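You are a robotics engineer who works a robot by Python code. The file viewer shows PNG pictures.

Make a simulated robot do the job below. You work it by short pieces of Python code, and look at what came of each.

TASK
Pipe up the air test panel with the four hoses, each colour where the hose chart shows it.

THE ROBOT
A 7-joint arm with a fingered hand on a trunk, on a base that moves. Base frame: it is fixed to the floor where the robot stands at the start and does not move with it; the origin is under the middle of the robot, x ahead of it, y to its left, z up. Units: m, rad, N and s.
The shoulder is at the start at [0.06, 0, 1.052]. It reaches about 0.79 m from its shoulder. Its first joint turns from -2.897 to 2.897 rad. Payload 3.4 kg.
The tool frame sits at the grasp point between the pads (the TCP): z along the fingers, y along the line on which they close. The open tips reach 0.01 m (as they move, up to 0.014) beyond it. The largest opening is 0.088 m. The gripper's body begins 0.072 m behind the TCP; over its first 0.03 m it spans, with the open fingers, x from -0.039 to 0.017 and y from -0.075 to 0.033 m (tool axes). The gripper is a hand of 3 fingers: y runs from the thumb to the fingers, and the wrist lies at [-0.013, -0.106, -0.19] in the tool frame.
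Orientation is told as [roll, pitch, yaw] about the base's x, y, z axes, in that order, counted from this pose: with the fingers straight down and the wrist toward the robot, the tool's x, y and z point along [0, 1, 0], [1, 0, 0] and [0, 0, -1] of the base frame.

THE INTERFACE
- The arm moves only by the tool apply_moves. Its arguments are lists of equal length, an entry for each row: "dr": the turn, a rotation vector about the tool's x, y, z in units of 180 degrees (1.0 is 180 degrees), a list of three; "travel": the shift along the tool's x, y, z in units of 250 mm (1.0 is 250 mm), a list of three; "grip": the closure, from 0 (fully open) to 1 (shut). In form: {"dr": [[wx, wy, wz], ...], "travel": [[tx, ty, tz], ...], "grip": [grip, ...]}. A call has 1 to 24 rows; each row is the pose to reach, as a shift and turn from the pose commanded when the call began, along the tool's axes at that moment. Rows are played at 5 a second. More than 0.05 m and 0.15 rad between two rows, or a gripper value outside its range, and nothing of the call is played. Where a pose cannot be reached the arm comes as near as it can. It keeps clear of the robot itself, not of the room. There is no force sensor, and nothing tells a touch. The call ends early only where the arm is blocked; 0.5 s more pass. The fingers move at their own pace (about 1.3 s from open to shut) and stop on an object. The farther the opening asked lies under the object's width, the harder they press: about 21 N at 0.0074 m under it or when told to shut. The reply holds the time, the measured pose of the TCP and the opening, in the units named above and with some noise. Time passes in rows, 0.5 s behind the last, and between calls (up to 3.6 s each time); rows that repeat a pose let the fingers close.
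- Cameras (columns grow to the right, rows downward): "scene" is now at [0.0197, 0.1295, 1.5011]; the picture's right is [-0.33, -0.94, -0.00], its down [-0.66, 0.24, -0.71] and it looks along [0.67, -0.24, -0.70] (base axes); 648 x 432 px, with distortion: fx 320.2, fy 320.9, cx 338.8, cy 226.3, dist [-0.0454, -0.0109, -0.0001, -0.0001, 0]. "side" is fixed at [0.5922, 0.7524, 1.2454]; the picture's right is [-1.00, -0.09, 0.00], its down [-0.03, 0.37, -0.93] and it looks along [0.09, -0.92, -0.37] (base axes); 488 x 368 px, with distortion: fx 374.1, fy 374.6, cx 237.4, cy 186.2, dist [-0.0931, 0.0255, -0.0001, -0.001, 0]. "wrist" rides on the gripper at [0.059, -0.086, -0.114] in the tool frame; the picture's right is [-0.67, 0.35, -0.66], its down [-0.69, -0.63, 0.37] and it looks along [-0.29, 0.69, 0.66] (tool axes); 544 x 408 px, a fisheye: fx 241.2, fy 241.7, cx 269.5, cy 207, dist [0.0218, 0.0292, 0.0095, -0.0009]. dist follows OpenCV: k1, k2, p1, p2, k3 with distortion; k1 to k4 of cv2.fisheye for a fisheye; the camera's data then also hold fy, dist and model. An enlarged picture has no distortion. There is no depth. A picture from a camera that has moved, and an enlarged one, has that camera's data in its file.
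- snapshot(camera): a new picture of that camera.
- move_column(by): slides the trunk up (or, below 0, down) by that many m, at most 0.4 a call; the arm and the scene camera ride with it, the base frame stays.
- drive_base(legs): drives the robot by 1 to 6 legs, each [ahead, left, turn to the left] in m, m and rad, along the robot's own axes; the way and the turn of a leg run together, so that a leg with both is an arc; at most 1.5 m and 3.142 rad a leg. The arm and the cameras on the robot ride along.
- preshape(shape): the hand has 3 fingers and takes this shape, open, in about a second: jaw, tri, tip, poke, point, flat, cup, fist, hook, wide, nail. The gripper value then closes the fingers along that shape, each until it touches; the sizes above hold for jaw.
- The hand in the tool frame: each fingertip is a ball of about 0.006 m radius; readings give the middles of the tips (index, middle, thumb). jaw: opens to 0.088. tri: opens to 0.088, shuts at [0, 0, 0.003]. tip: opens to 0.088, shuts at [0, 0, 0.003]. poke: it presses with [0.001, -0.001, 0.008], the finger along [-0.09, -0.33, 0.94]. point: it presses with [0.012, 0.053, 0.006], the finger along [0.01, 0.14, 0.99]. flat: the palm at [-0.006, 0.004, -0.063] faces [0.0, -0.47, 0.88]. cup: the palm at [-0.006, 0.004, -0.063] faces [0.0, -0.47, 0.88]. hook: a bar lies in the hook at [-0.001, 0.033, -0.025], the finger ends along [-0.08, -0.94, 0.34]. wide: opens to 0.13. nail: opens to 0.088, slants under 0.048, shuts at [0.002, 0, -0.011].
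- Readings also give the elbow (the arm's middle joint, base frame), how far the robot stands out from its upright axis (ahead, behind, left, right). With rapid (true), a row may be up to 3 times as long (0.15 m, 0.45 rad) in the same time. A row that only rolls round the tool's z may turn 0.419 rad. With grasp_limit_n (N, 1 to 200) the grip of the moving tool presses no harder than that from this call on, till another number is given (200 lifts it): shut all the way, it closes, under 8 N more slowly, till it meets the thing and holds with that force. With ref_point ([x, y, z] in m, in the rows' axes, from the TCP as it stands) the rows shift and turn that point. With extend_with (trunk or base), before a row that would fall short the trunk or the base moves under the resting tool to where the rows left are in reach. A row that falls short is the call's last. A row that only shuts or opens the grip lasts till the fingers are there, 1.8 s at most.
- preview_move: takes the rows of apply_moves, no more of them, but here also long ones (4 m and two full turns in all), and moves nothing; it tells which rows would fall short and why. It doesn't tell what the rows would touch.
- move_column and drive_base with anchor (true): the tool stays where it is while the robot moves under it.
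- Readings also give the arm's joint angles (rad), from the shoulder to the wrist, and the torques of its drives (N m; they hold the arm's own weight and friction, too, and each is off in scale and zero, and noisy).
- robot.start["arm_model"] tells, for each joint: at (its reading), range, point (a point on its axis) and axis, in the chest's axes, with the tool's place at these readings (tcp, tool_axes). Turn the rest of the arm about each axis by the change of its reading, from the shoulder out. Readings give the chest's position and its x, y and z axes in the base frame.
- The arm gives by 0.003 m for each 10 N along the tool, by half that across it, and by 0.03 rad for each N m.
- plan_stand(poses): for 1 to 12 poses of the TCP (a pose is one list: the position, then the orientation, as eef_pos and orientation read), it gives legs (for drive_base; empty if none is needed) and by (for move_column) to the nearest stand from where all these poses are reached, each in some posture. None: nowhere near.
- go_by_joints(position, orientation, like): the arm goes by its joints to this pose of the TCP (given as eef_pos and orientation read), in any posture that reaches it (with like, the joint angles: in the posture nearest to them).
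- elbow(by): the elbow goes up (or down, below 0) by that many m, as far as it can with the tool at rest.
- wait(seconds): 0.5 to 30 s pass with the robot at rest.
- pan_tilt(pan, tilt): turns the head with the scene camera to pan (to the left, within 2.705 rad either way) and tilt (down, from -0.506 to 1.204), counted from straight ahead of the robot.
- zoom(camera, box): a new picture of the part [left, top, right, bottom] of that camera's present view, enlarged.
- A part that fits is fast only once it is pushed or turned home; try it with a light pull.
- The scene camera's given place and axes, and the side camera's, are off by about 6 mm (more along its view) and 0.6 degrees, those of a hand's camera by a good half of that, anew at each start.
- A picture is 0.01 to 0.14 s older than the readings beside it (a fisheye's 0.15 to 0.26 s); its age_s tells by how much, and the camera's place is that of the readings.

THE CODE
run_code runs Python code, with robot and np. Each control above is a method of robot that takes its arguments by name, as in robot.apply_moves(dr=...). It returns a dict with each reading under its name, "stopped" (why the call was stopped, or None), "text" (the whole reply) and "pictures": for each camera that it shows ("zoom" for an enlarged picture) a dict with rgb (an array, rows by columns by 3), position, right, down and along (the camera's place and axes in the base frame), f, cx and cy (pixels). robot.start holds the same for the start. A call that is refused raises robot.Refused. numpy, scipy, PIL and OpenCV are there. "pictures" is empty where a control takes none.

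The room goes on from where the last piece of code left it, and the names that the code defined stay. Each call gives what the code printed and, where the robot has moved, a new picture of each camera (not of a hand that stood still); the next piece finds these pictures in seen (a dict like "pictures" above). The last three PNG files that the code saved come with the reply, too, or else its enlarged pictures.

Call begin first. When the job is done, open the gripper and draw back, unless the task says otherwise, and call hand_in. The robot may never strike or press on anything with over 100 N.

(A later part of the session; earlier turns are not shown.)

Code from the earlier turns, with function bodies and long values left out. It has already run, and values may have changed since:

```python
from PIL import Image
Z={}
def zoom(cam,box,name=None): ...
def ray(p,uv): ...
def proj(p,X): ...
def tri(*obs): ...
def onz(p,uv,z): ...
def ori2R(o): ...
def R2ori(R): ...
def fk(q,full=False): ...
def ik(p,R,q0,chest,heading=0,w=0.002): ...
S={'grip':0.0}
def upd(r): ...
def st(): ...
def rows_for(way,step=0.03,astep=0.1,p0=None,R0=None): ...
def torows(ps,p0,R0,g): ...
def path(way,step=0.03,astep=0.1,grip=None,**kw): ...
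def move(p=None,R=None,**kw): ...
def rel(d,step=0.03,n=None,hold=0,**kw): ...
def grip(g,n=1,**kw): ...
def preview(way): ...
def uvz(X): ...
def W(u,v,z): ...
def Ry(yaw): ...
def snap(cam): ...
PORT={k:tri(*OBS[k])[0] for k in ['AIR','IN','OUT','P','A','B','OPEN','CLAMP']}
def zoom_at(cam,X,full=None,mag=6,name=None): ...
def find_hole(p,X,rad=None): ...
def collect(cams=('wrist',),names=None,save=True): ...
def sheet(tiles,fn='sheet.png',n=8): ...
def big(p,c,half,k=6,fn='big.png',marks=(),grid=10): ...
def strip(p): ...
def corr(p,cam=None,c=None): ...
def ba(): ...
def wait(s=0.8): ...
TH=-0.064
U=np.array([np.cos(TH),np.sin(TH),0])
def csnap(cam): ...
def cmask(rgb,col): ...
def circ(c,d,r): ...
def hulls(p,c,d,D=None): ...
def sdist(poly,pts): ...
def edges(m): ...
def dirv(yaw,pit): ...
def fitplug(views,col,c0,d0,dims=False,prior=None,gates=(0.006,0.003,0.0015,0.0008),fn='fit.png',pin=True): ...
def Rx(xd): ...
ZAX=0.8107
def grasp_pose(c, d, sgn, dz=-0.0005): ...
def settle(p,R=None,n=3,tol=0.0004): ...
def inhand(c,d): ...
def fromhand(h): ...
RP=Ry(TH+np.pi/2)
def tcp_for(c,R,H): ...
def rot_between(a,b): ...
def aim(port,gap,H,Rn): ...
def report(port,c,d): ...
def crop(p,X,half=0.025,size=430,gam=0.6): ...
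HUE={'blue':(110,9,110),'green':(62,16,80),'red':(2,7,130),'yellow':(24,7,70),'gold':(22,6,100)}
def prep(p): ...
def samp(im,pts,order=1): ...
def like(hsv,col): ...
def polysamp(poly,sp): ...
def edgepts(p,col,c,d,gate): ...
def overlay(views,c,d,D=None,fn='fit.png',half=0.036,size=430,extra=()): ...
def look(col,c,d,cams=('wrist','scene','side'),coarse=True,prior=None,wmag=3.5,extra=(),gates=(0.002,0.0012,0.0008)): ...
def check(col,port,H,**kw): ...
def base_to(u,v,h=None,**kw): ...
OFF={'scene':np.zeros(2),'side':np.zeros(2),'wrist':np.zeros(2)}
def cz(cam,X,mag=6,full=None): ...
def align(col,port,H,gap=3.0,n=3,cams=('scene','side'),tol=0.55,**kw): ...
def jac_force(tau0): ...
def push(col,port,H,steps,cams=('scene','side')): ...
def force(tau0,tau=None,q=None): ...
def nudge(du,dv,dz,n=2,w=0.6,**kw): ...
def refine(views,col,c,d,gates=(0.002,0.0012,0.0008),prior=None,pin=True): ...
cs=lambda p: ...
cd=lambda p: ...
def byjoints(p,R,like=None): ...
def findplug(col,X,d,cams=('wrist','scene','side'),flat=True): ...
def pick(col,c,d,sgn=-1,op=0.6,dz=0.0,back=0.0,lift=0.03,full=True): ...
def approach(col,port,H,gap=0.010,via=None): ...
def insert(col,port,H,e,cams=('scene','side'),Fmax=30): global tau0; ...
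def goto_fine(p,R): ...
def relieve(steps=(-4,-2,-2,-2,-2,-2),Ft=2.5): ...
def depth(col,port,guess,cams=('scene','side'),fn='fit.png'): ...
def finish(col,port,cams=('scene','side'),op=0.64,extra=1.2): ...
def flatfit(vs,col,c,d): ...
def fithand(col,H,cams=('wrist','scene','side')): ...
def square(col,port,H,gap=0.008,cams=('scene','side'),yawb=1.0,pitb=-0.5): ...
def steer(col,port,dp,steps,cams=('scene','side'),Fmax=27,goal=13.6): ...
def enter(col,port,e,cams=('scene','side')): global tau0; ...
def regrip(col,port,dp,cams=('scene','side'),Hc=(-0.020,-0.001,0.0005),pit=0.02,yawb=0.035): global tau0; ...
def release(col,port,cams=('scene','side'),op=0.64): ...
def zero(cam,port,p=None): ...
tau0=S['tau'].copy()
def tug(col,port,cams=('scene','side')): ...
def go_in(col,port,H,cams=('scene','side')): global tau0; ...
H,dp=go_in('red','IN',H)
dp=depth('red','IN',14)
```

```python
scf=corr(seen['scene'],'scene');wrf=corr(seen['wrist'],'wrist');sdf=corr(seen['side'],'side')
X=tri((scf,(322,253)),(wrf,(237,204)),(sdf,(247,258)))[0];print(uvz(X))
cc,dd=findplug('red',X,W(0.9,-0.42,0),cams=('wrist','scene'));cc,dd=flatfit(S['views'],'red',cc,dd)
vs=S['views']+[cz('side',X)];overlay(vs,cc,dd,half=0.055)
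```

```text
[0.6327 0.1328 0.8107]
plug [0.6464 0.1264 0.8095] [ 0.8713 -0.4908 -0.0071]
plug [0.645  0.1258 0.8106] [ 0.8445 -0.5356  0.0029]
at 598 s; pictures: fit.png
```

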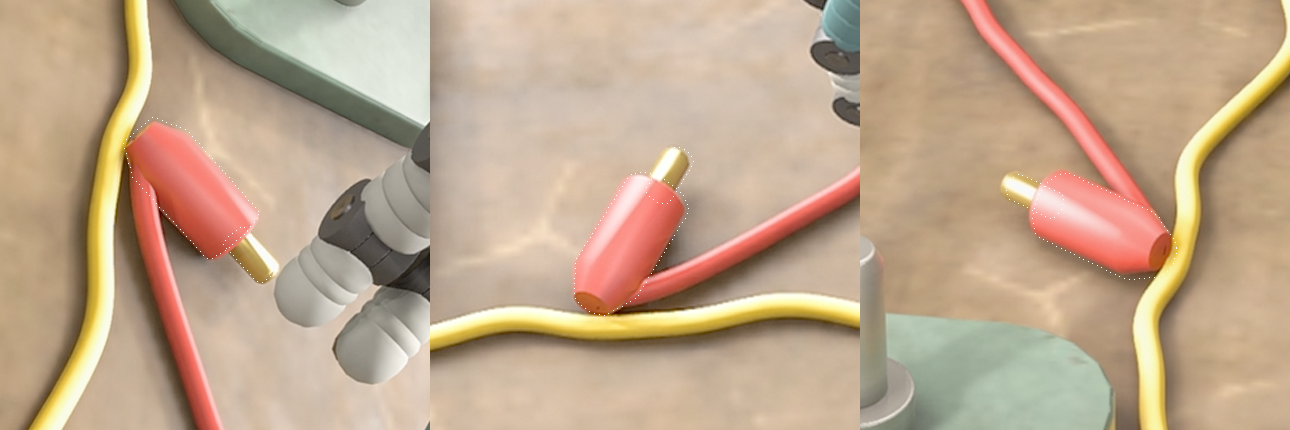

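```python
grip(0.68);wait(0.5)
cc=W(0.6452,0.126,ZAX);dd=W(0.855,-0.518,0)
gp,gR=grasp_pose(cc,dd,-1,dz=0.0015);gp=gp+dd*0.004
move(gp+[0,0,0.03],gR);wait(0.5)
move(gp+[0,0,0.003],gR,step=0.006);e=np.mean([wait(0.5)['eef_pos'] for i in range(3)],0);rel(gp-e,n=2);wait();st();print(uvz(S['p']-gp)*1000)
vs=[cz(cam,cc-dd*0.01,6 if cam!='wrist' else 3.5) for cam in ('wrist','scene','side')];overlay(vs,cc,dd)
```

```text
t 605.7 p [0.6413 0.0927 0.8147] ori [0.    0.002 0.964] w 0.0278 
 q [ 0.461  0.747  0.665  1.969  0.531  0.232 -1.559] base [ 0.1586 -0.0104 -0.082 ] chest [ 0.1604 -0.0116  1.0573] 
 tips [[0.0049, 0.0199, 0.0031], [-0.0091, 0.0199, 0.0039], [0.0001, -0.0217, 0.0026]]
[ 1.261   0.0113 -0.5   ]
at 606 s; pictures: scene, wrist, side, fit.png
```

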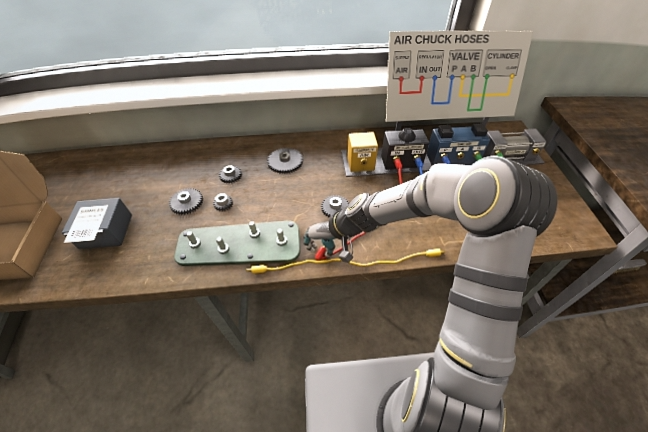

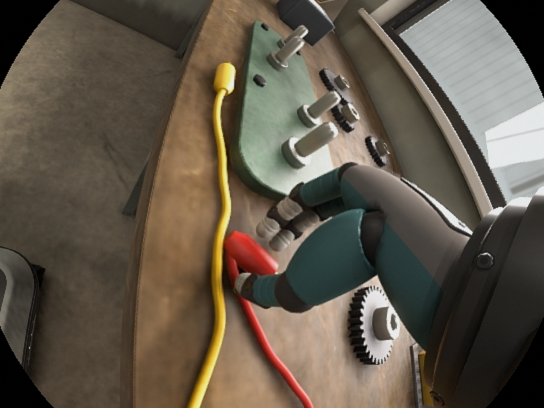

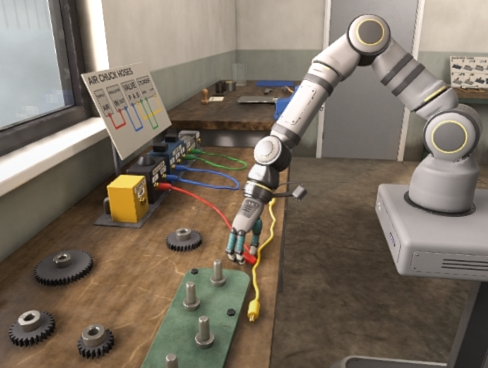

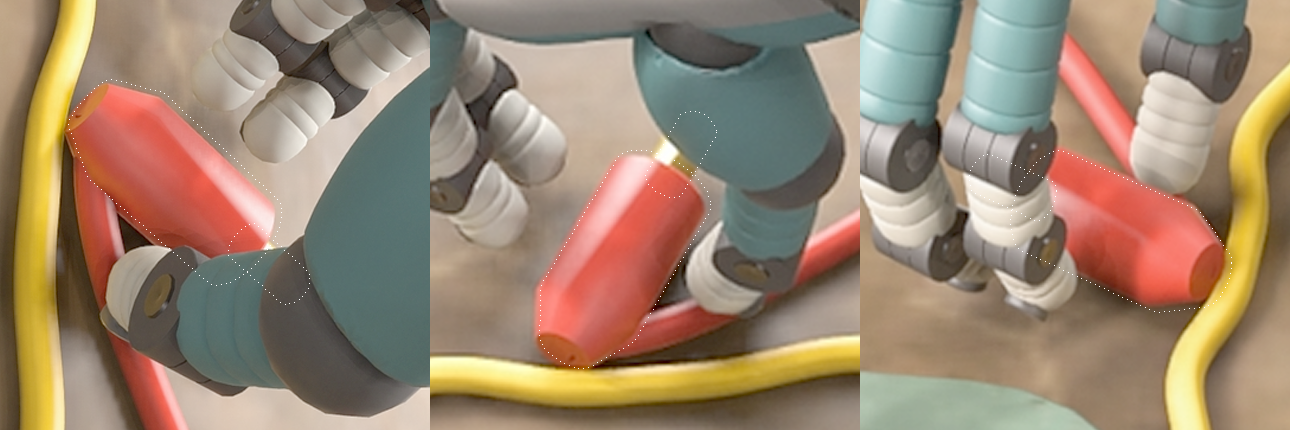

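```python
rel(-dd*0.0012+np.array([0,0,-0.0007]),n=2);wait(0.5)
grip(1.0,grasp_limit_n=8);wait(0.8);print(S['w'],S['tips'].tolist())
rel([0,0,0.012],step=0.004);wait(0.5);print(S['w'],S['tips'].tolist())
H=(np.array([-0.0145,-0.001,0.003]),np.array([-1.,0,0]))
move(W(0.655,0.10,0.84),Ry(TH+1.7),step=0.01,astep=0.06);wait();st()
H=fithand('red',H)
```

```text
0.0075 [[0.0048, 0.0085, 0.0029], [-0.0103, 0.0069, 0.0031], [-0.0011, -0.0181, 0.0027]]
0.0075 [[0.0048, 0.0085, 0.0029], [-0.0103, 0.0069, 0.0031], [-0.0014, -0.017, 0.0028]]
t 614.6 p [0.6604 0.0565 0.84  ] ori [-0.004  0.002  1.627] w 0.0075 
 q [ 0.438  0.897  0.621  1.538  0.209  0.911 -1.843] base [ 0.1586 -0.0104 -0.082 ] chest [ 0.1599 -0.0114  1.0574] 
 tips [[0.0048, 0.0085, 0.0029], [-0.0103, 0.0069, 0.0031], [-0.0014, -0.017, 0.0028]]
inhand [-0.0131 -0.0049  0.0044] [-0.9947 -0.0962 -0.0364] [np.int64(113), np.int64(115), np.int64(113)]
at 615 s; pictures: scene, wrist, side, fit.png
```

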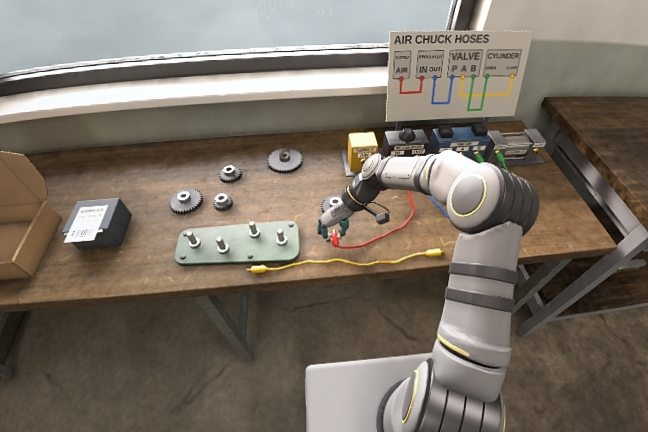

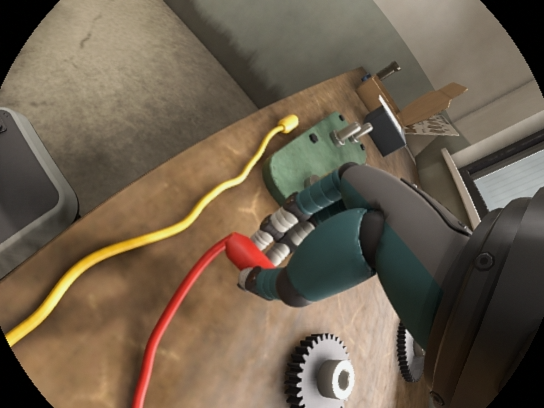

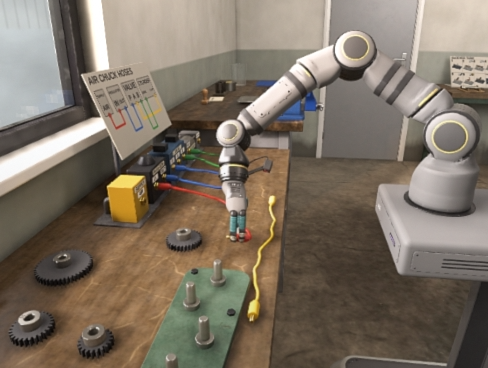

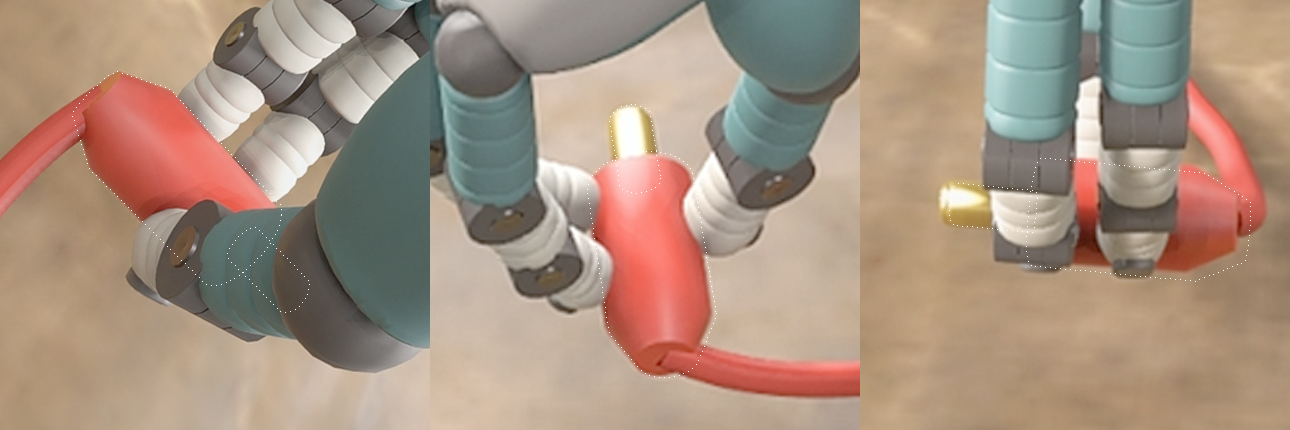

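```python
move(W(0.70,0.05,0.875),RP,step=0.015)
base_to(0.25,-0.07,anchor=True)
move(W(0.78,0.0,0.875),RP,step=0.015)
base_to(0.34,-0.09,anchor=True);st()
H=approach('red','AIR',H,gap=0.012)
```

```text
base now [ 0.2511 -0.0701  1.0583] -0.08018484730131624
base now [ 0.3396 -0.0897  1.0586] -0.08018484730131624
t 625.1 p [ 0.7808 -0.0492  0.875 ] ori [-0.005 -0.004  1.508] w 0.0075 
 q [ 0.635  0.642  0.726  1.881  0.34   0.796 -1.847] base [ 0.334  -0.1077 -0.084 ] chest [ 0.3332 -0.1112  1.0586] 
 tips [[0.0048, 0.0085, 0.0029], [-0.0099, 0.0069, 0.0035], [-0.0014, -0.017, 0.0028]]
t 629.5 p [ 0.8744 -0.075   0.8576] ori [ 0.039 -0.003  1.609] w 0.0075 
 q [ 0.394  1.016  0.586  1.215  0.162  1.14  -1.778] base [ 0.334  -0.1078 -0.084 ] chest [ 0.3335 -0.1112  1.0586] 
 tips [[0.0048, 0.0085, 0.0029], [-0.0099, 0.0069, 0.0035], [-0.0014, -0.017, 0.0028]]
zero scene AIR (np.float32(0.99386376), array([-0.75,  1.75]))
tip-port (u,v,z) mm [-11.28   1.28   0.59] dir yaw,pitch deg [ 0.7 -2.1] inhand [-0.0141 -0.0043  0.0034] [-0.9959 -0.0905 -0.0019] w 0.0075 t 629.5
at 630 s; pictures: scene, wrist, side, fit.png
```

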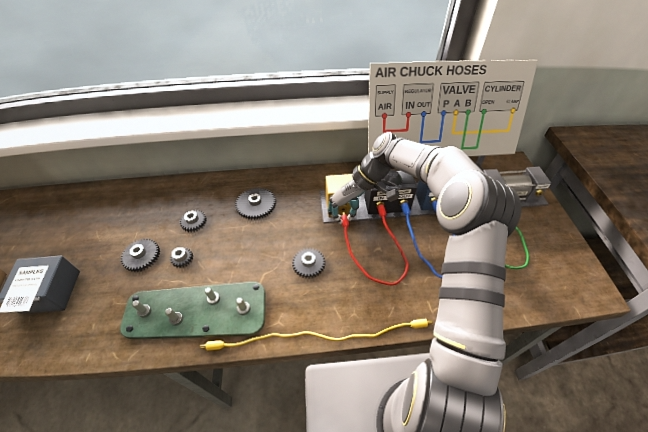

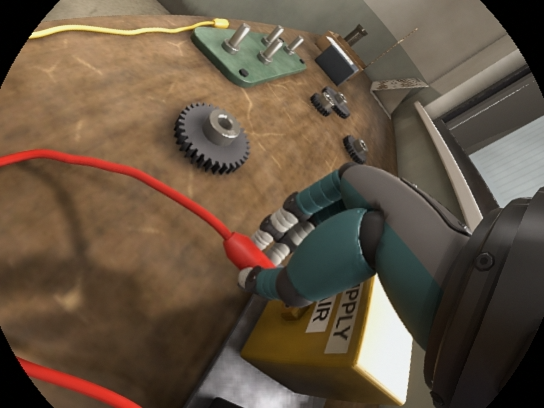

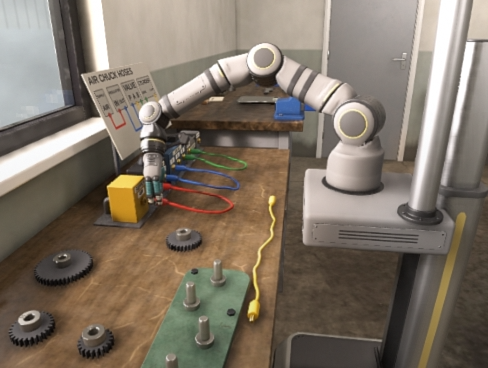

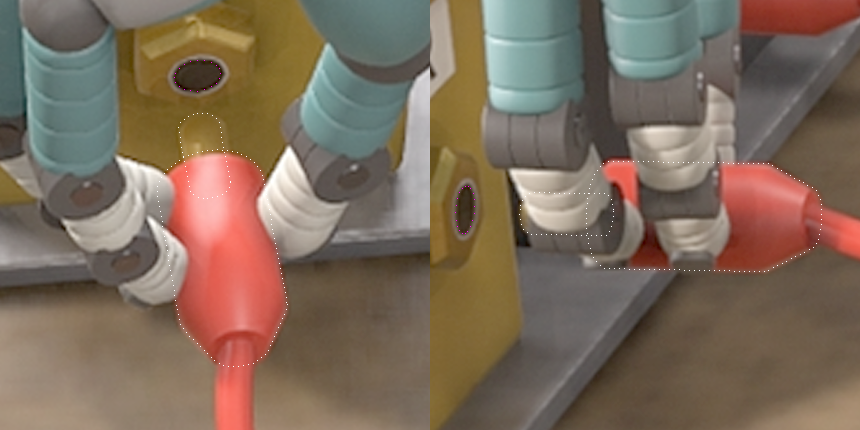

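```python
tau0=S['tau'].copy()
H=square('red','AIR',H,gap=0.007)
H,e=align('red','AIR',H,n=4)
c_,d_=fromhand(H)
Image.fromarray(np.hstack([crop(p,PORT['AIR']-U*0.008,0.02,600,gam=0.8)[0] for p in S['views']])).save('m.png')
```

```text
tip-port (u,v,z) mm [-6.99 -2.08  0.72] dir yaw,pitch deg [-0.6 -0.3] inhand [-0.0145 -0.0053  0.0042] [-0.9936 -0.1128 -0.0075] w 0.0075 t 631.0
tip-port (u,v,z) mm [-6.97 -1.85  0.66] dir yaw,pitch deg [-0.2 -0.5] inhand [-0.0146 -0.0052  0.0042] [-0.9942 -0.1073 -0.0052] w 0.0075 t 631.0
moved [ 2.4  1.2 -2.1] F [0.  0.  0.4] tips [[0.0048, 0.0085, 0.0029], [-0.0087, 0.0076, 0.0028], [-0.0014, -0.017, 0.0028]]
tip-port (u,v,z) mm [-3.97  0.6   0.44] dir yaw,pitch deg [1.2 0.7] inhand [-0.0152 -0.0043  0.0026] [-0.9963 -0.082  -0.0254] w 0.0081 t 632.3
moved [ 1.2  0.5 -1. ] F [-0.1  0.1  0.5] tips [[0.0048, 0.0085, 0.0029], [-0.0087, 0.0076, 0.0028], [-0.0014, -0.017, 0.0028]]
tip-port (u,v,z) mm [-2.84  0.65 -0.18] dir yaw,pitch deg [0.8 0.7] inhand [-0.0151 -0.0046  0.0022] [-0.9956 -0.0899 -0.0252] w 0.0081 t 633.5
moved [-0.  -1.   0.8] F [ 0.1 -0.1  0.5] tips [[0.0049, 0.0079, 0.004], [-0.0098, 0.0083, 0.003], [-0.0016, -0.0167, 0.0029]]
tip-port (u,v,z) mm [-2.66  0.38  0.24] dir yaw,pitch deg [1.2 0.4] inhand [-0.0154 -0.004   0.0025] [-0.9964 -0.082  -0.02  ] w 0.0081 t 634.5
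at 635 s; pictures: scene, wrist, side, fit.png, m.png
```

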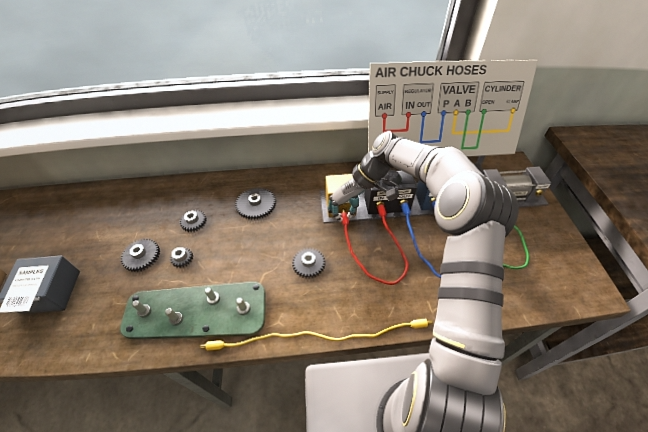

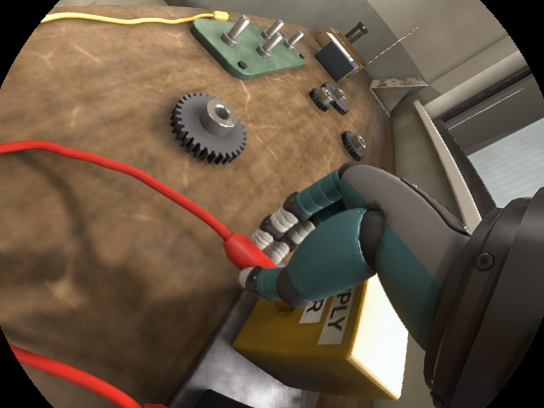

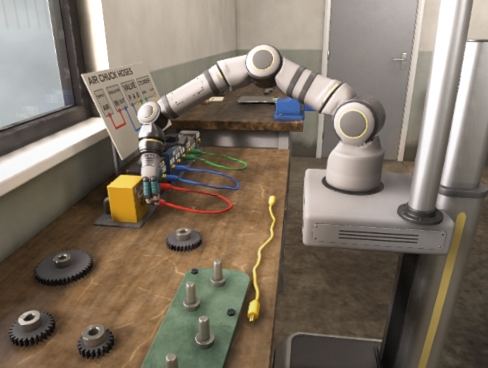

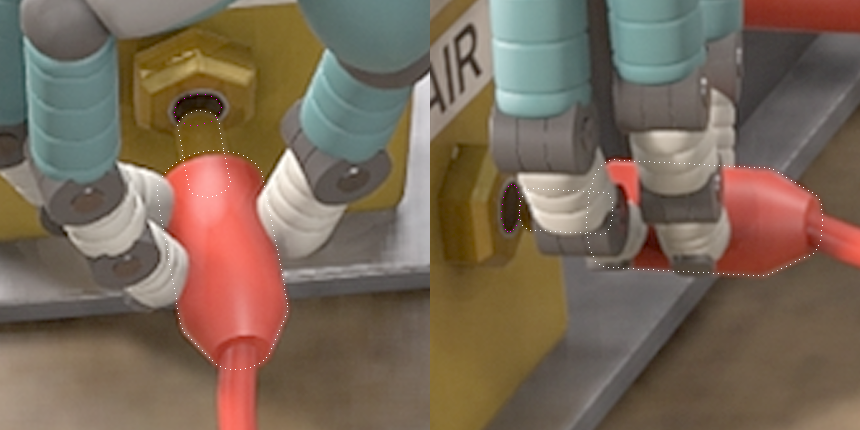

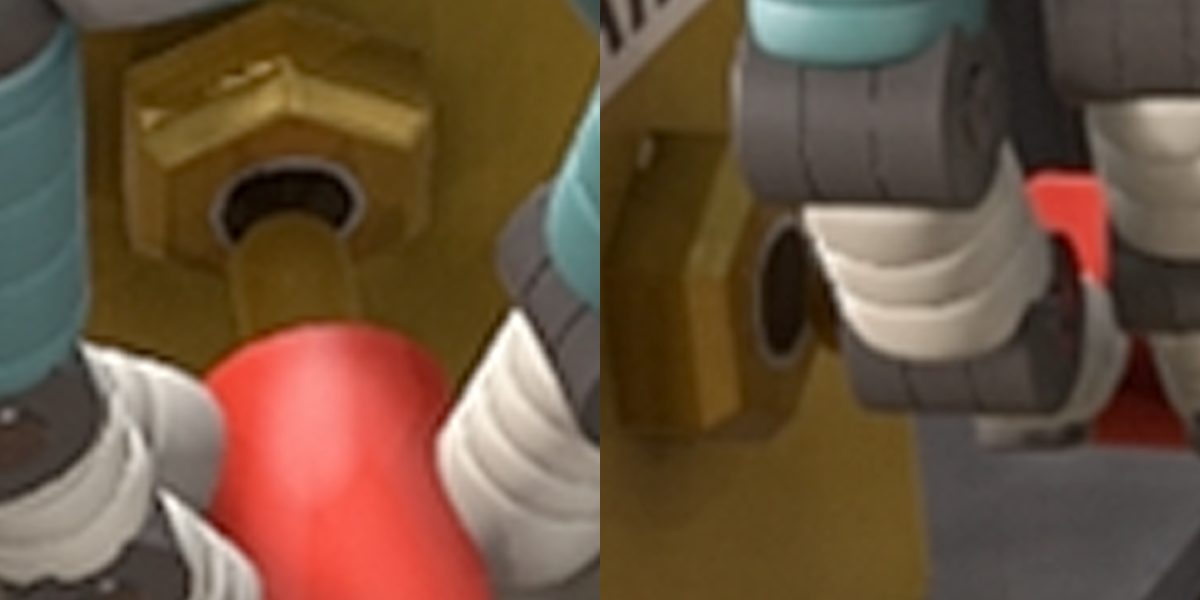

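```python
dp=enter('red','AIR',e)
if dp>1.5:
    dp=steer('red','AIR',dp,(2.5,2,1.5),Fmax=9,goal=6)
    if dp>5.5:
        dp=regrip('red','AIR',dp,Hc=(-0.019,-0.001,0.001))
        dp=steer('red','AIR',dp,(3,2,2,1.5,1.5,1.5,1.5,1.5,1.5));st()
```

```text
moved [7.4 0.2 0.9] F [ 3.  -1.  -0.5] tips [[0.0048, 0.0088, 0.003], [-0.0079, 0.0083, 0.0033], [0.0003, -0.0155, 0.0028]]
   AIR shoulder-port mm [-10.9  -0.1   0.1] depth 3.1 dir [0.9 0.1] n 92 inhand [-0.0138 -0.0043  0.0035] w 0.0078
moved [ 1.7 -0.5 -0.8] F [ 6.3 -0.8 -1.6] tips [[0.0048, 0.0088, 0.003], [-0.0096, 0.0077, 0.0038], [0.0003, -0.0155, 0.0028]]
   AIR shoulder-port mm [-9.8 -0.  -0.3] depth 4.2 dir [0.2 1.2] n 96 inhand [-0.0131 -0.0037  0.0031] w 0.0059
moved [3.2 0.8 0.5] F [ 5.2 -0.3 -1.1] tips [[0.0048, 0.0088, 0.003], [-0.0096, 0.0077, 0.0038], [0.0003, -0.0155, 0.0028]]
   AIR shoulder-port mm [-7.3 -0.  -0.2] depth 6.7 dir [0.1 0.9] n 93 inhand [-0.0124 -0.0044  0.0035] w 0.0066
moved [-1.8 -0.3 -0.6] F [ 1.   0.7 -0.3] tips [[0.0048, 0.0088, 0.003], [-0.0096, 0.0077, 0.0038], [-0.0009, -0.016, 0.0029]]
   AIR shoulder-port mm [-7.2  0.3 -0.5] depth 6.8 dir [-1.1  2.3] n 114 inhand [-0.0192 -0.0006  0.0016] w 0.0272
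[ 1.4 -0.8  0.9] [[0.0024, 0.0142, 0.0027], [-0.0104, 0.012, 0.003], [0.0005, -0.0111, 0.0026]]
   AIR shoulder-port mm [-6.9  0.3 -0.4] depth 7.1 dir [-3.1  1.8] n 66 inhand [-0.0198 -0.0008  0.0014] w 0.0099
moved [ 1.5 -3.1  1.7] F [4.6 1.9 0. ] tips [[0.0091, 0.0104, 0.003], [-0.0091, 0.0115, 0.0032], [0.0005, -0.0111, 0.0026]]
   AIR shoulder-port mm [-7.1 -0.4  0. ] depth 6.9 dir [2.4 0.7] n 85 inhand [-0.0182  0.0017  0.0026] w 0.0089
moved [2.9 2.1 0.6] F [ 4.3  1.9 -1.4] tips [[0.0125, 0.0094, 0.0032], [-0.0086, 0.0106, 0.0028], [0.0028, -0.012, 0.0031]]
   AIR shoulder-port mm [-6.7 -0.7  0.3] depth 7.3 dir [4.3 0.1] n 87 inhand [-0.0157 -0.0005  0.0029] w 0.0089
moved [-0.4 -0.4 -0.6] F [ 9.5  3.  -1.4] tips [[0.0101, 0.0103, 0.0027], [-0.0086, 0.0106, 0.0028], [0.0028, -0.012, 0.0031]]
   AIR shoulder-port mm [-5.8 -0.2  0.2] depth 8.2 dir [1.9 0.1] n 81 inhand [-0.017   0.0002  0.0024] w 0.009
moved [1.  1.7 0.7] F [11.   3.5 -1.4] tips [[0.0101, 0.0103, 0.0027], [-0.0084, 0.0098, 0.0036], [0.003, -0.0125, 0.0034]]
   AIR shoulder-port mm [-5.6 -0.2  0.3] depth 8.4 dir [ 0.4 -1.2] n 80 inhand [-0.0162 -0.0013  0.003 ] w 0.0089
moved [ 1.9 -0.8 -0.3] F [11.9  1.5 -1.2] tips [[0.0036, 0.0108, 0.0024], [-0.0084, 0.0102, 0.0031], [0.0026, -0.0114, 0.0033]]
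   AIR shoulder-port mm [-4.2  0.5 -0.2] depth 9.8 dir [-2.7 -0.9] n 81 inhand [-0.0158  0.      0.0032] w 0.0093
moved [-0.1  0.3  1. ] F [15.4  3.  -2.4] tips [[0.0044, 0.0119, 0.0036], [-0.0077, 0.0121, 0.003], [0.0017, -0.011, 0.0026]]
   AIR shoulder-port mm [-3.9  0.3 -0.1] depth 10.1 dir [-2.  -1.7] n 87 inhand [-0.0161 -0.0004  0.004 ] w 0.0085
moved [ 0.3 -0.9 -1.1] F [21.3  2.4 -3.7] tips [[0.0044, 0.0117, 0.0029], [-0.0077, 0.0121, 0.003], [0.0017, -0.011, 0.0026]]
   AIR shoulder-port mm [-3.5  0.4  0. ] depth 10.5 dir [-1.1 -1.6] n 89 inhand [-0.0163  0.0005  0.0028] w 0.0097
moved [ 3.1 -0.6 -0.6] F [15.6  3.7 -3. ] tips [[0.0044, 0.0117, 0.0029], [-0.0077, 0.0121, 0.003], [0.0005, -0.0107, 0.0032]]
   AIR shoulder-port mm [-0.1 -0.  -0.1] depth 13.9 dir [ 0.8 -1. ] n 93 inhand [-0.0166  0.0007  0.0023] w 0.0098
t 662.0 p [ 0.897  -0.0818  0.8551] ori [0.021 0.005 1.549] w 0.0098 
 q [ 0.361  1.077  0.565  1.093  0.159  1.143 -1.74 ] base [ 0.3341 -0.1078 -0.084 ] chest [ 0.3319 -0.1111  1.0583] 
 tips [[0.0044, 0.0117, 0.0029], [-0.0077, 0.0121, 0.003], [0.0005, -0.0107, 0.0032]]
at 662 s; pictures: scene, wrist, side, fit.png
```

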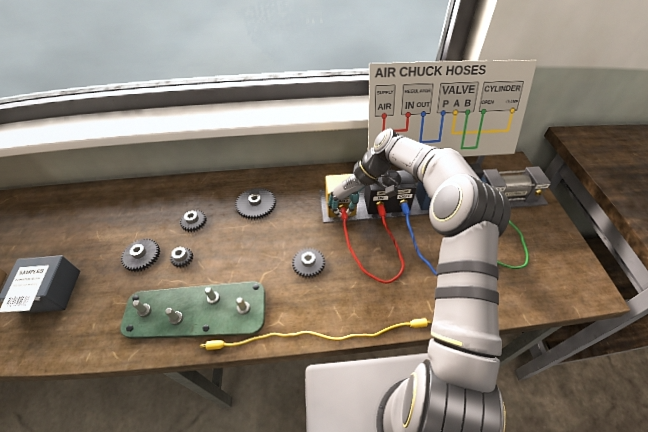

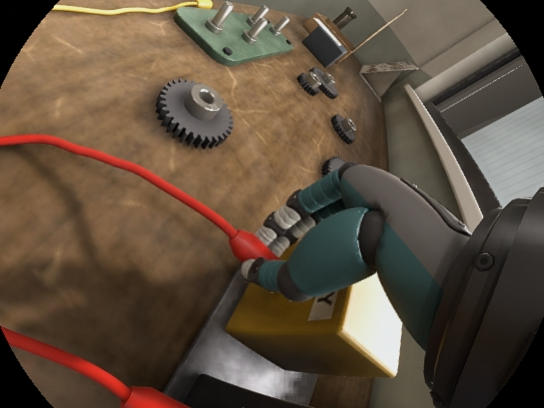

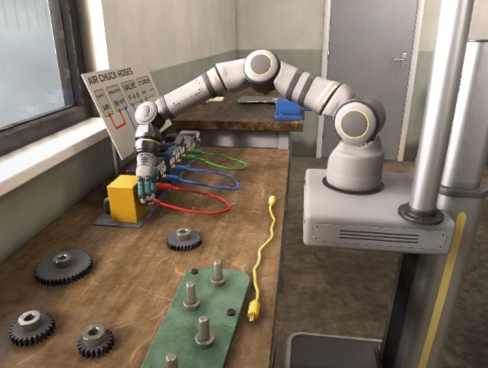

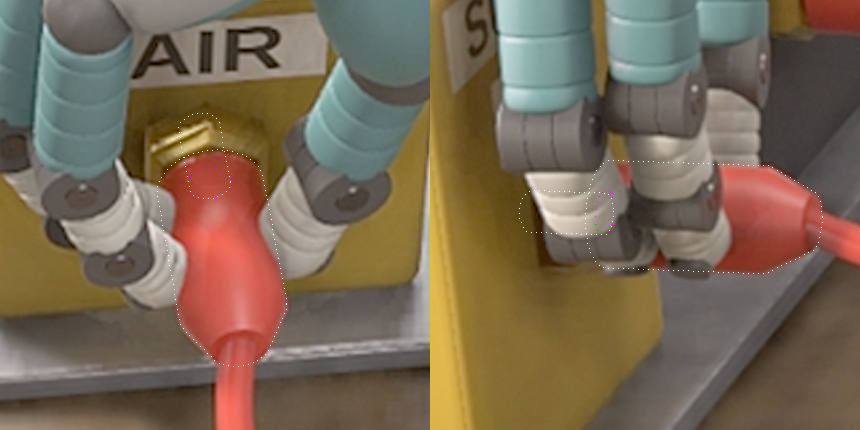

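```python
nudge(1.5,0,0);dp=depth('red','AIR',14)
if tug('red','AIR')>13.0:
    release('red','AIR')
    move(W(0.80,-0.05,0.98),Ry(TH+0.8))
    base_to(0.05,-0.15);OFF['scene']=np.zeros(2)
    move(W(0.61,-0.21,0.89),Ry(TH));wait();st()
```

```text
moved [0.3 0.9 0.1] F [17.8  3.5 -3.3] tips [[0.0044, 0.0117, 0.0029], [-0.0077, 0.0121, 0.003], [0.0005, -0.0107, 0.0032]]
   AIR shoulder-port mm [0.3 0.1 0.1] depth 14.3 dir [ 0.9 -1. ] n 88 inhand [-0.0166 -0.0001  0.0023] w 0.0098
moved [-1.  -1.1 -1. ] F [12.1  3.6 -2.4] tips [[0.0044, 0.0117, 0.0029], [-0.0077, 0.0121, 0.003], [0.0005, -0.0107, 0.0032]]
moved [0.8 0.4 1.6] F [ 7.   1.8 -1.8] tips [[0.0044, 0.0117, 0.0029], [-0.0077, 0.0121, 0.003], [-0.0017, -0.0112, 0.0014]]
moved [-0.5  0.1 -0.1] F [ 3.5  2.5 -1.2] tips [[0.0044, 0.0117, 0.0029], [-0.0077, 0.0121, 0.003], [-0.0017, -0.0112, 0.0014]]
moved [-1.5 -1.3 -0.6] F [-1.  2. -1.] tips [[0.0044, 0.0117, 0.0029], [-0.0077, 0.0121, 0.003], [-0.0023, -0.0117, 0.0025]]
moved [-1.9  0.6 -0.3] F [-4.8  1.6 -0.3] tips [[0.0025, 0.0123, 0.0037], [-0.01, 0.0126, 0.003], [-0.0023, -0.0117, 0.0025]]
   AIR shoulder-port mm [ 0.2 -0.2 -0.2] depth 14.2 dir [ 1.9 -0.5] n 85 inhand [-0.0207  0.0009  0.0022] w 0.0096
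moved [2.  0.1 0. ] F [ 2.2  1.9 -1.4] tips [[0.0025, 0.0123, 0.0037], [-0.0097, 0.0115, 0.0031], [-0.0016, -0.0111, 0.0033]]
   AIR shoulder-port mm [ 0.1 -0.2  0.1] depth 14.1 dir [0.9 0.2] n 154 inhand [-0.0632  0.0001  0.0802] w 0.0322
base now [ 0.0469 -0.1486  1.0579] -0.08028452388606631
t 684.5 p [ 0.5957 -0.2506  0.8903] ori [-0.005  0.    -0.06 ] w 0.0322 
 q [ 0.25   0.506  0.096  1.831  0.384  0.185 -0.557] base [ 0.0374 -0.1511 -0.081 ] chest [ 0.0375 -0.1514  1.0579] 
 tips [[0.005, 0.0211, 0.0032], [-0.0082, 0.0206, 0.0034], [-0.0003, -0.0233, 0.0019]]
at 684 s; pictures: scene, wrist, side, fit.png, done.png
```

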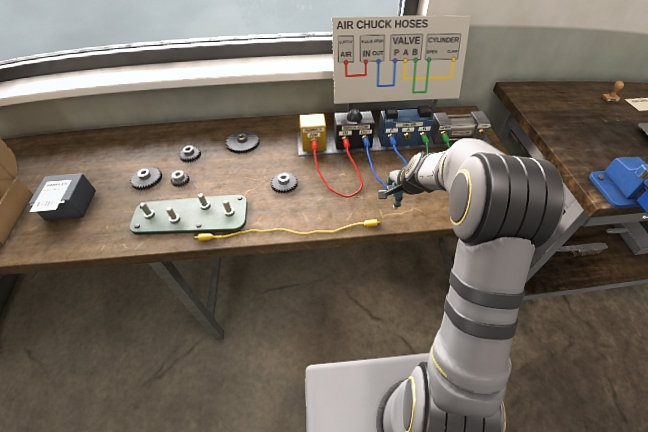

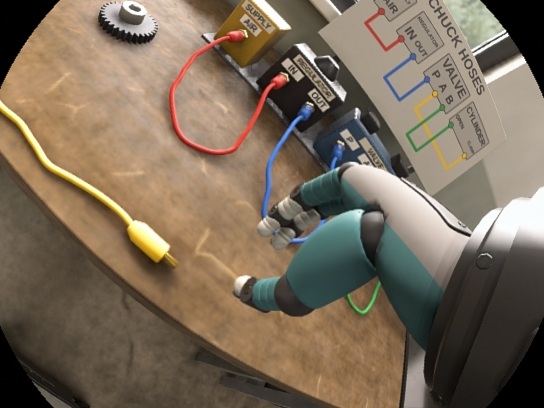

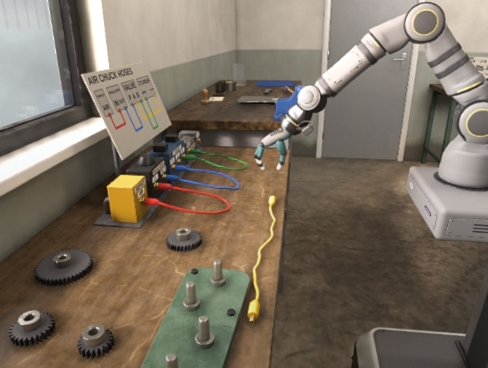

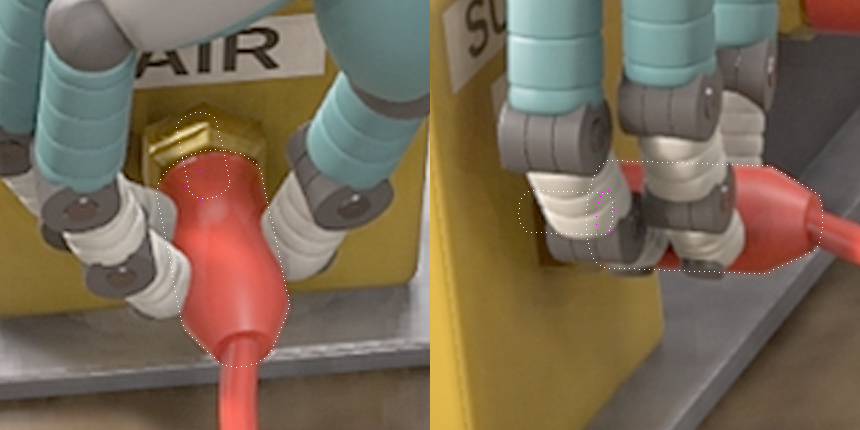

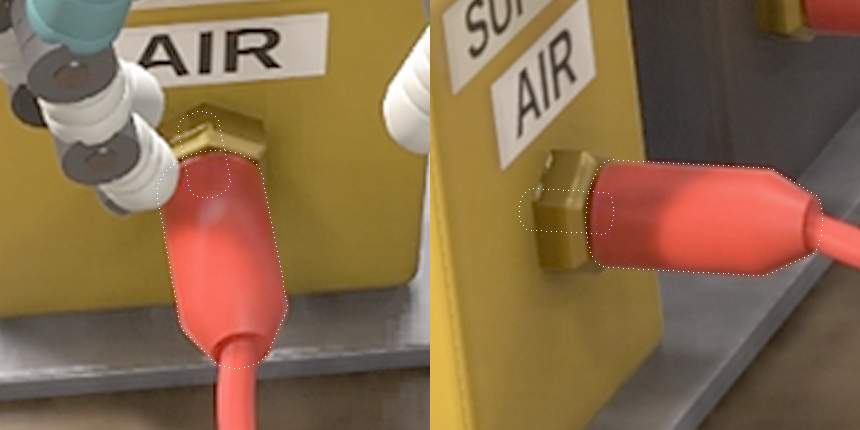

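```python
scf=corr(seen['scene'],'scene');wrf=corr(seen['wrist'],'wrist')
X=tri((scf,(371,222)),(wrf,(147,241)))[0];print(uvz(X))
cc,dd=findplug('yellow',X,W(0.0,-1,0),cams=('wrist','scene'));cc,dd=flatfit(S['views'][:1],'yellow',cc,dd);overlay(S['views'],cc,dd)
for p in S['views']:
    hsv=prep(p)[1];print([samp(hsv,proj(p,x)[None])[0].round() for x in (cc-dd*0.014,cc+dd*0.008,cc+U*0.03)])
```

```text
[ 0.5953 -0.1548  0.824 ]
plug [ 0.6004 -0.1726  0.812 ] [ 0.0072 -0.9998 -0.0171]
plug [ 0.6008 -0.1729  0.8107] [ 0.0035 -1.     -0.0001]
[array([ 28., 127., 234.], dtype=float32), array([ 20., 174., 143.], dtype=float32), array([ 15., 113., 158.], dtype=float32)]
[array([ 22., 197., 239.], dtype=float32), array([ 20., 171., 148.], dtype=float32), array([ 15.,  96., 173.], dtype=float32)]
at 684 s; pictures: fit.png
```

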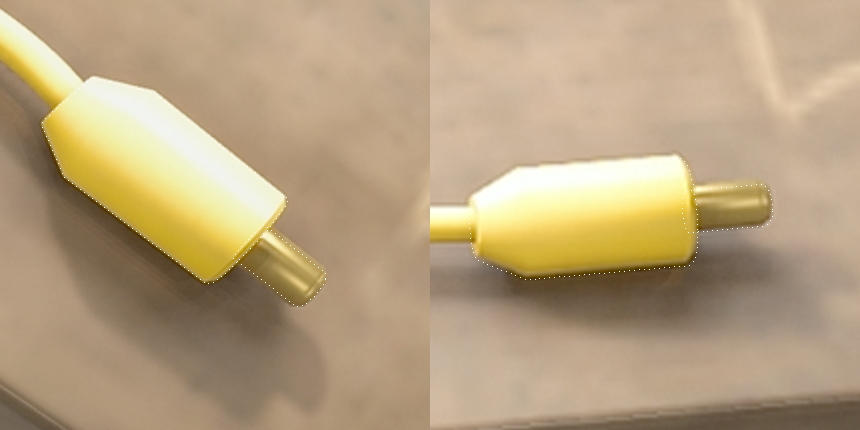

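```python
HUE['yellow']=(24.5,6.5,45)
H=pick('yellow',cc,dd,op=0.62,dz=-0.0008,back=0.0,full=False);st()
H=fithand('yellow',H,cams=('wrist','scene'))
path([(W(0.615,-0.25,0.85),Ry(TH)),(W(0.64,-0.36,0.86),Ry(TH+0.05))],step=0.015);wait();st()
```

```text
at [ 0.5 -2.1 -0.2]
w 0.0105 [[0.0047, 0.0095, 0.0034], [-0.0091, 0.0111, 0.0035], [0.0004, -0.0136, 0.003]]
w 0.0105 [[0.0047, 0.0095, 0.0034], [-0.0091, 0.0111, 0.0035], [0.0004, -0.0136, 0.003]]
t 694.7 p [ 0.5886 -0.1929  0.8423] ori [ 0.001 -0.003 -0.062] w 0.0105 
 q [ 0.096  0.576  0.07   1.911  0.4    0.012 -0.466] base [ 0.0374 -0.1511 -0.081 ] chest [ 0.0376 -0.1513  1.0579] 
 tips [[0.0047, 0.0095, 0.0034], [-0.0091, 0.0111, 0.0035], [0.0004, -0.0136, 0.003]]
inhand [-0.0189 -0.0003  0.0014] [-0.9906  0.1115  0.0791] [np.int64(93), np.int64(95), np.int64(68)]
t 699.1 p [ 0.6167 -0.4025  0.86  ] ori [ 0.002 -0.001 -0.009] w 0.0105 
 q [ 0.719  0.871  0.36   1.37   0.234  0.401 -0.819] base [ 0.0374 -0.1511 -0.081 ] chest [ 0.0376 -0.1518  1.0579] 
 tips [[0.0047, 0.0095, 0.0034], [-0.0105, 0.0106, 0.0033], [0.0004, -0.0136, 0.003]]
at 699 s; pictures: scene, wrist, side, fit.png
```

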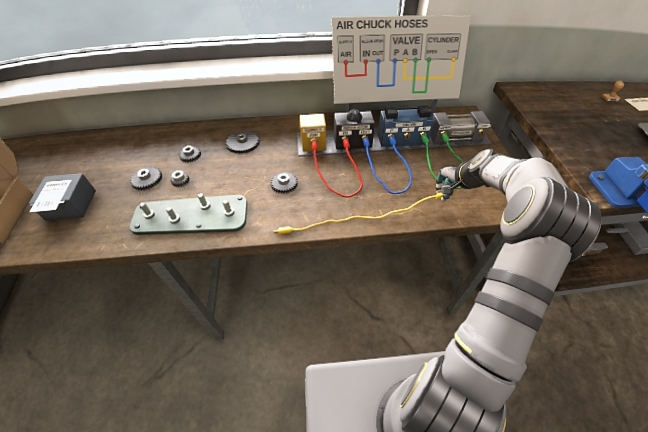

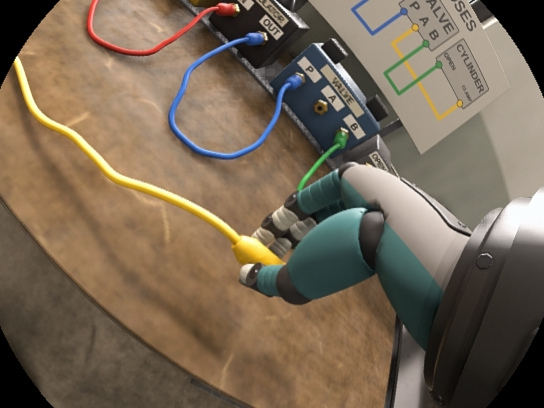

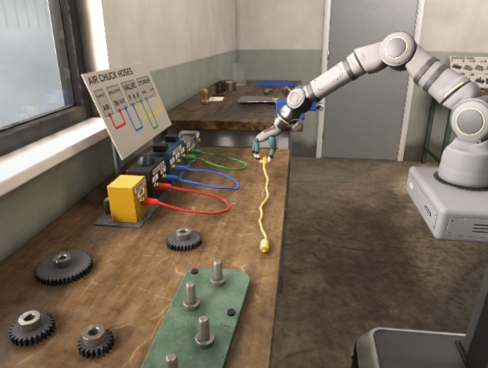

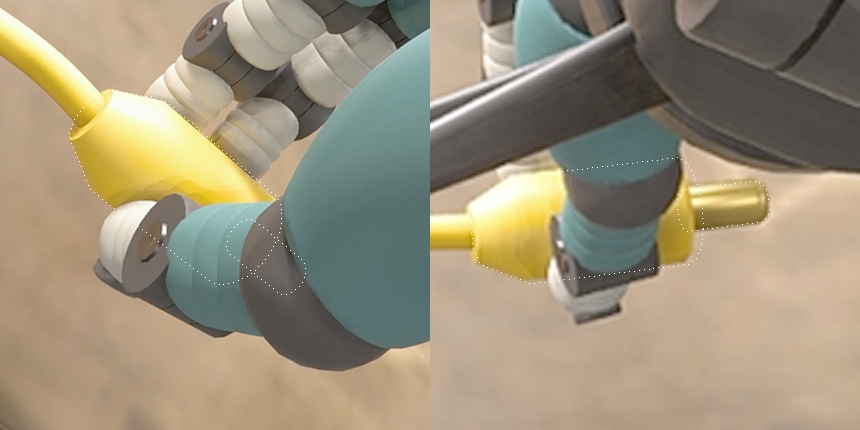

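```python
H=(np.array([-0.018,-0.001,0.002]),np.array([-1.,0,0]))
base_to(0.08,-0.42,anchor=True);st()
path([(W(0.655,-0.50,0.87),Ry(TH+0.15)),(W(0.70,-0.575,0.885),Ry(TH+0.5))],step=0.015);wait();st()
base_to(0.16,-0.60,anchor=True);st()
upd(robot.pan_tilt(pan=-0.55,tilt=1.0));wait()
```

```text
base now [ 0.0797 -0.4199  1.057 ] -0.08028452388606631
t 705.9 p [ 0.6165 -0.4026  0.86  ] ori [ 0.002 -0.001 -0.009] w 0.0105 
 q [-0.229  0.564 -0.127  1.861  0.325  0.079 -0.241] base [ 0.0537 -0.4269 -0.08  ] chest [ 0.0527 -0.4241  1.057 ] 
 tips [[0.0047, 0.0095, 0.0034], [-0.0105, 0.0106, 0.0033], [0.0004, -0.0136, 0.003]]
t 710.5 p [ 0.6634 -0.617   0.8848] ori [ 0.    -0.003  0.431] w 0.0106 
 q [ 0.716  0.99   0.548  1.133  0.122  0.712 -1.07 ] base [ 0.0537 -0.4269 -0.08  ] chest [ 0.053  -0.4248  1.0573] 
 tips [[0.0047, 0.0095, 0.0034], [-0.0092, 0.0108, 0.0036], [0.0004, -0.0136, 0.003]]
base now [ 0.1594 -0.5987  1.059 ] -0.08319936611199318
t 715.8 p [ 0.6604 -0.6174  0.8857] ori [ 0.    -0.001  0.427] w 0.0106 
 q [ 0.604  0.574  0.627  1.878  0.218  0.253 -0.853] base [ 0.1177 -0.6077 -0.082 ] chest [ 0.1208 -0.6077  1.059 ] 
 tips [[0.0047, 0.0095, 0.0034], [-0.0092, 0.0108, 0.0036], [0.0004, -0.0136, 0.003]]
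at 718 s; pictures: scene, wrist, side
```

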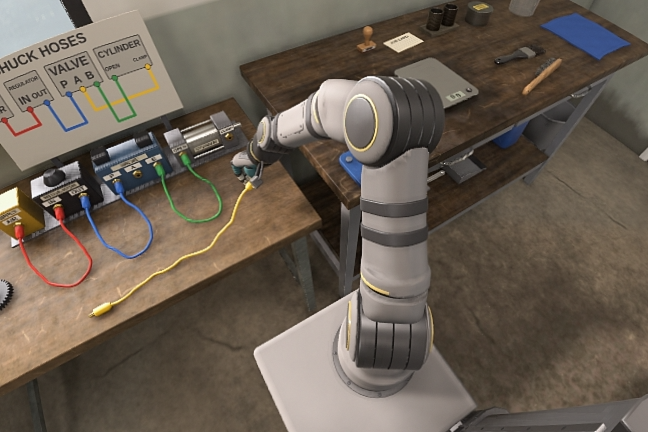

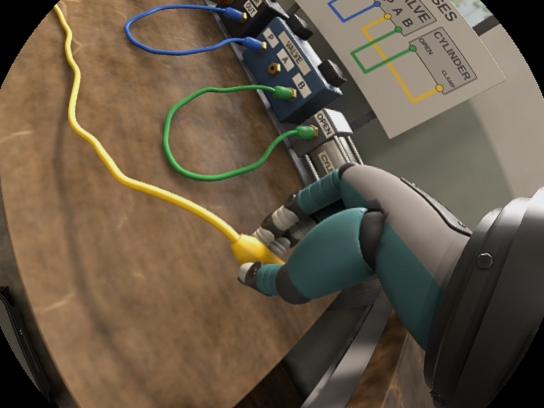

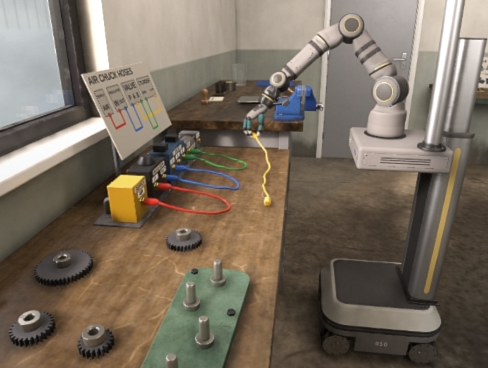

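```python
scf=corr(seen['scene'],'scene')
p=corr(zoom('scene',[280,170,400,320]),'scene');Z['leg']=p
for uv,z in [((345,199),0.8945),((348,207),0.8945),((240,66),0.8945),((646,48),0.8945),((500,130),0.8945),((312,312),0),((530,185),0),((322,218),0.8016)]: print(uv,uvz(onz(scf,uv,z)))
```

```text
(345, 199) [ 0.5323 -0.7386  0.8945]
(348, 207) [ 0.5094 -0.7319  0.8945]
(240, 66) [ 1.1761 -0.7456  0.8945]
(646, 48) [ 0.5334 -2.2015  0.8945]
(500, 130) [ 0.5049 -1.2415  0.8945]
(312, 312) [ 0.6127 -0.6336  0.    ]
(530, 185) [ 0.5738 -2.1621  0.    ]
(322, 218) [ 0.5702 -0.6951  0.8016]
at 718 s; pictures: 1704_zoom.png
```

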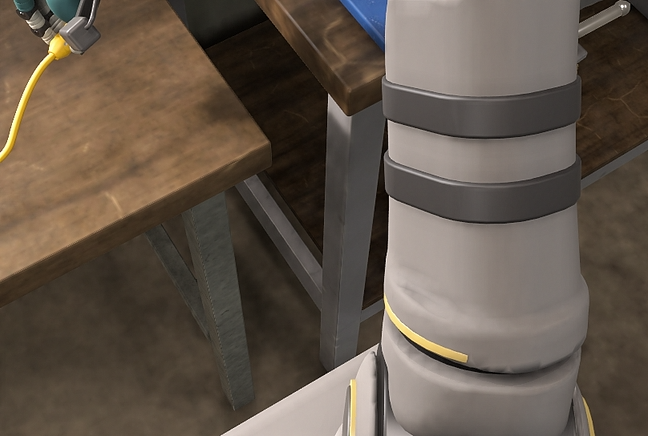

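```python
p=Z['leg']
for uv,z in [((333,372),0),((321,360),0),((347,92),0.8945),((235,410),0)]: print(uv,uvz(onz(p,uv,z)))
o,d=ray(p,(350,120));print([uvz(o+d*(z-o[2])/d[2]) for z in (0.80,0.84)])
Rf=ori2R([0.02,0,TH+np.pi/2+0.035]);pf=PORT['CLAMP']-U*0.012+[0,0,0.001]
for bu,bv in [(0.32,-0.53),(0.32,-0.50),(0.29,-0.68),(0.30,-0.66),(0.335,-0.50),(0.345,-0.48)]:
    q,e=ik(pf,Rf,np.array([0.4,1.1,0.6,1.1,0.1,1.15,-1.7]),W(bu,bv,1.058),TH);print(bu,bv,q,round(e,4))
```

```text
(333, 372) [ 0.5911 -0.795   0.    ]
(321, 360) [ 0.6194 -0.7894  0.    ]
(347, 92) [ 0.5222 -0.7403  0.8945]
(235, 410) [ 0.6226 -0.6255  0.    ]
[array([ 0.5514, -0.7668,  0.8   ]), array([ 0.5289, -0.75  ,  0.84  ])]
0.32 -0.53 [ 0.4462  1.3671  0.5584  0.4969  0.0633  1.5384 -1.8649] 0.0001
0.32 -0.5 [ 0.4261  1.4777  0.548   0.2549  0.0534  1.6657 -1.8997] 0.0036
0.29 -0.68 [ 0.1399  1.4367  0.5752  0.3512  0.0738  1.4464 -1.6441] 0.0004
0.3 -0.66 [ 0.2501  1.3219  0.582   0.6018  0.0801  1.355  -1.683 ] 0.0001
0.335 -0.5 [ 0.531   1.3202  0.5542  0.5954  0.0616  1.5269 -1.9167] 0.0001
0.345 -0.48 [ 0.5786  1.3033  0.5499  0.6295  0.0591  1.5333 -1.9506] 0.0001
at 718 s; pictures: none, as the robot has not moved
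```

```python
upd(robot.move_column(by=0.025,anchor=True))
base_to(0.162,-0.52,h=TH-np.radians(17),anchor=True);st();print(S['r']['stands out'])
upd(robot.drive_base(legs=[[0.08,0,0]],anchor=True));wait();print(uvz(S['chest']),S['r']['stands out'])
path([(W(0.77,-0.595,0.89),Ry(TH+1.0))],step=0.015,astep=0.07);wait();st()
upd(robot.pan_tilt(pan=0.1,tilt=0.95));wait()
```

```text
base now [ 0.1607 -0.5212  1.08  ] -0.36087738406963055
t 724.4 p [ 0.662  -0.6194  0.8844] ori [-0.004  0.001  0.428] w 0.0105 
 q [ 0.524  0.702  0.7    1.826  0.126  0.281 -0.96 ] base [ 0.1271 -0.5309 -0.364 ] chest [ 0.127  -0.5304  1.08  ] 
 tips [[0.0047, 0.0095, 0.0034], [-0.0092, 0.0108, 0.0036], [0.001, -0.0143, 0.0021]]
[0.573, 0.277, 0.281, 0.274]
[ 0.2384 -0.5453  1.0805] [0.495, 0.277, 0.281, 0.274]
t 730.5 p [ 0.7306 -0.6435  0.8903] ori [-0.006  0.004  0.931] w 0.0101 
 q [ 0.637  0.906  0.883  1.614 -0.051  0.674 -1.309] base [ 0.2014 -0.5594 -0.362 ] chest [ 0.2032 -0.5596  1.0805] 
 tips [[0.0047, 0.0095, 0.0034], [-0.0103, 0.0103, 0.0034], [-0.0003, -0.0137, 0.0031]]
at 733 s; pictures: scene, wrist, side
```

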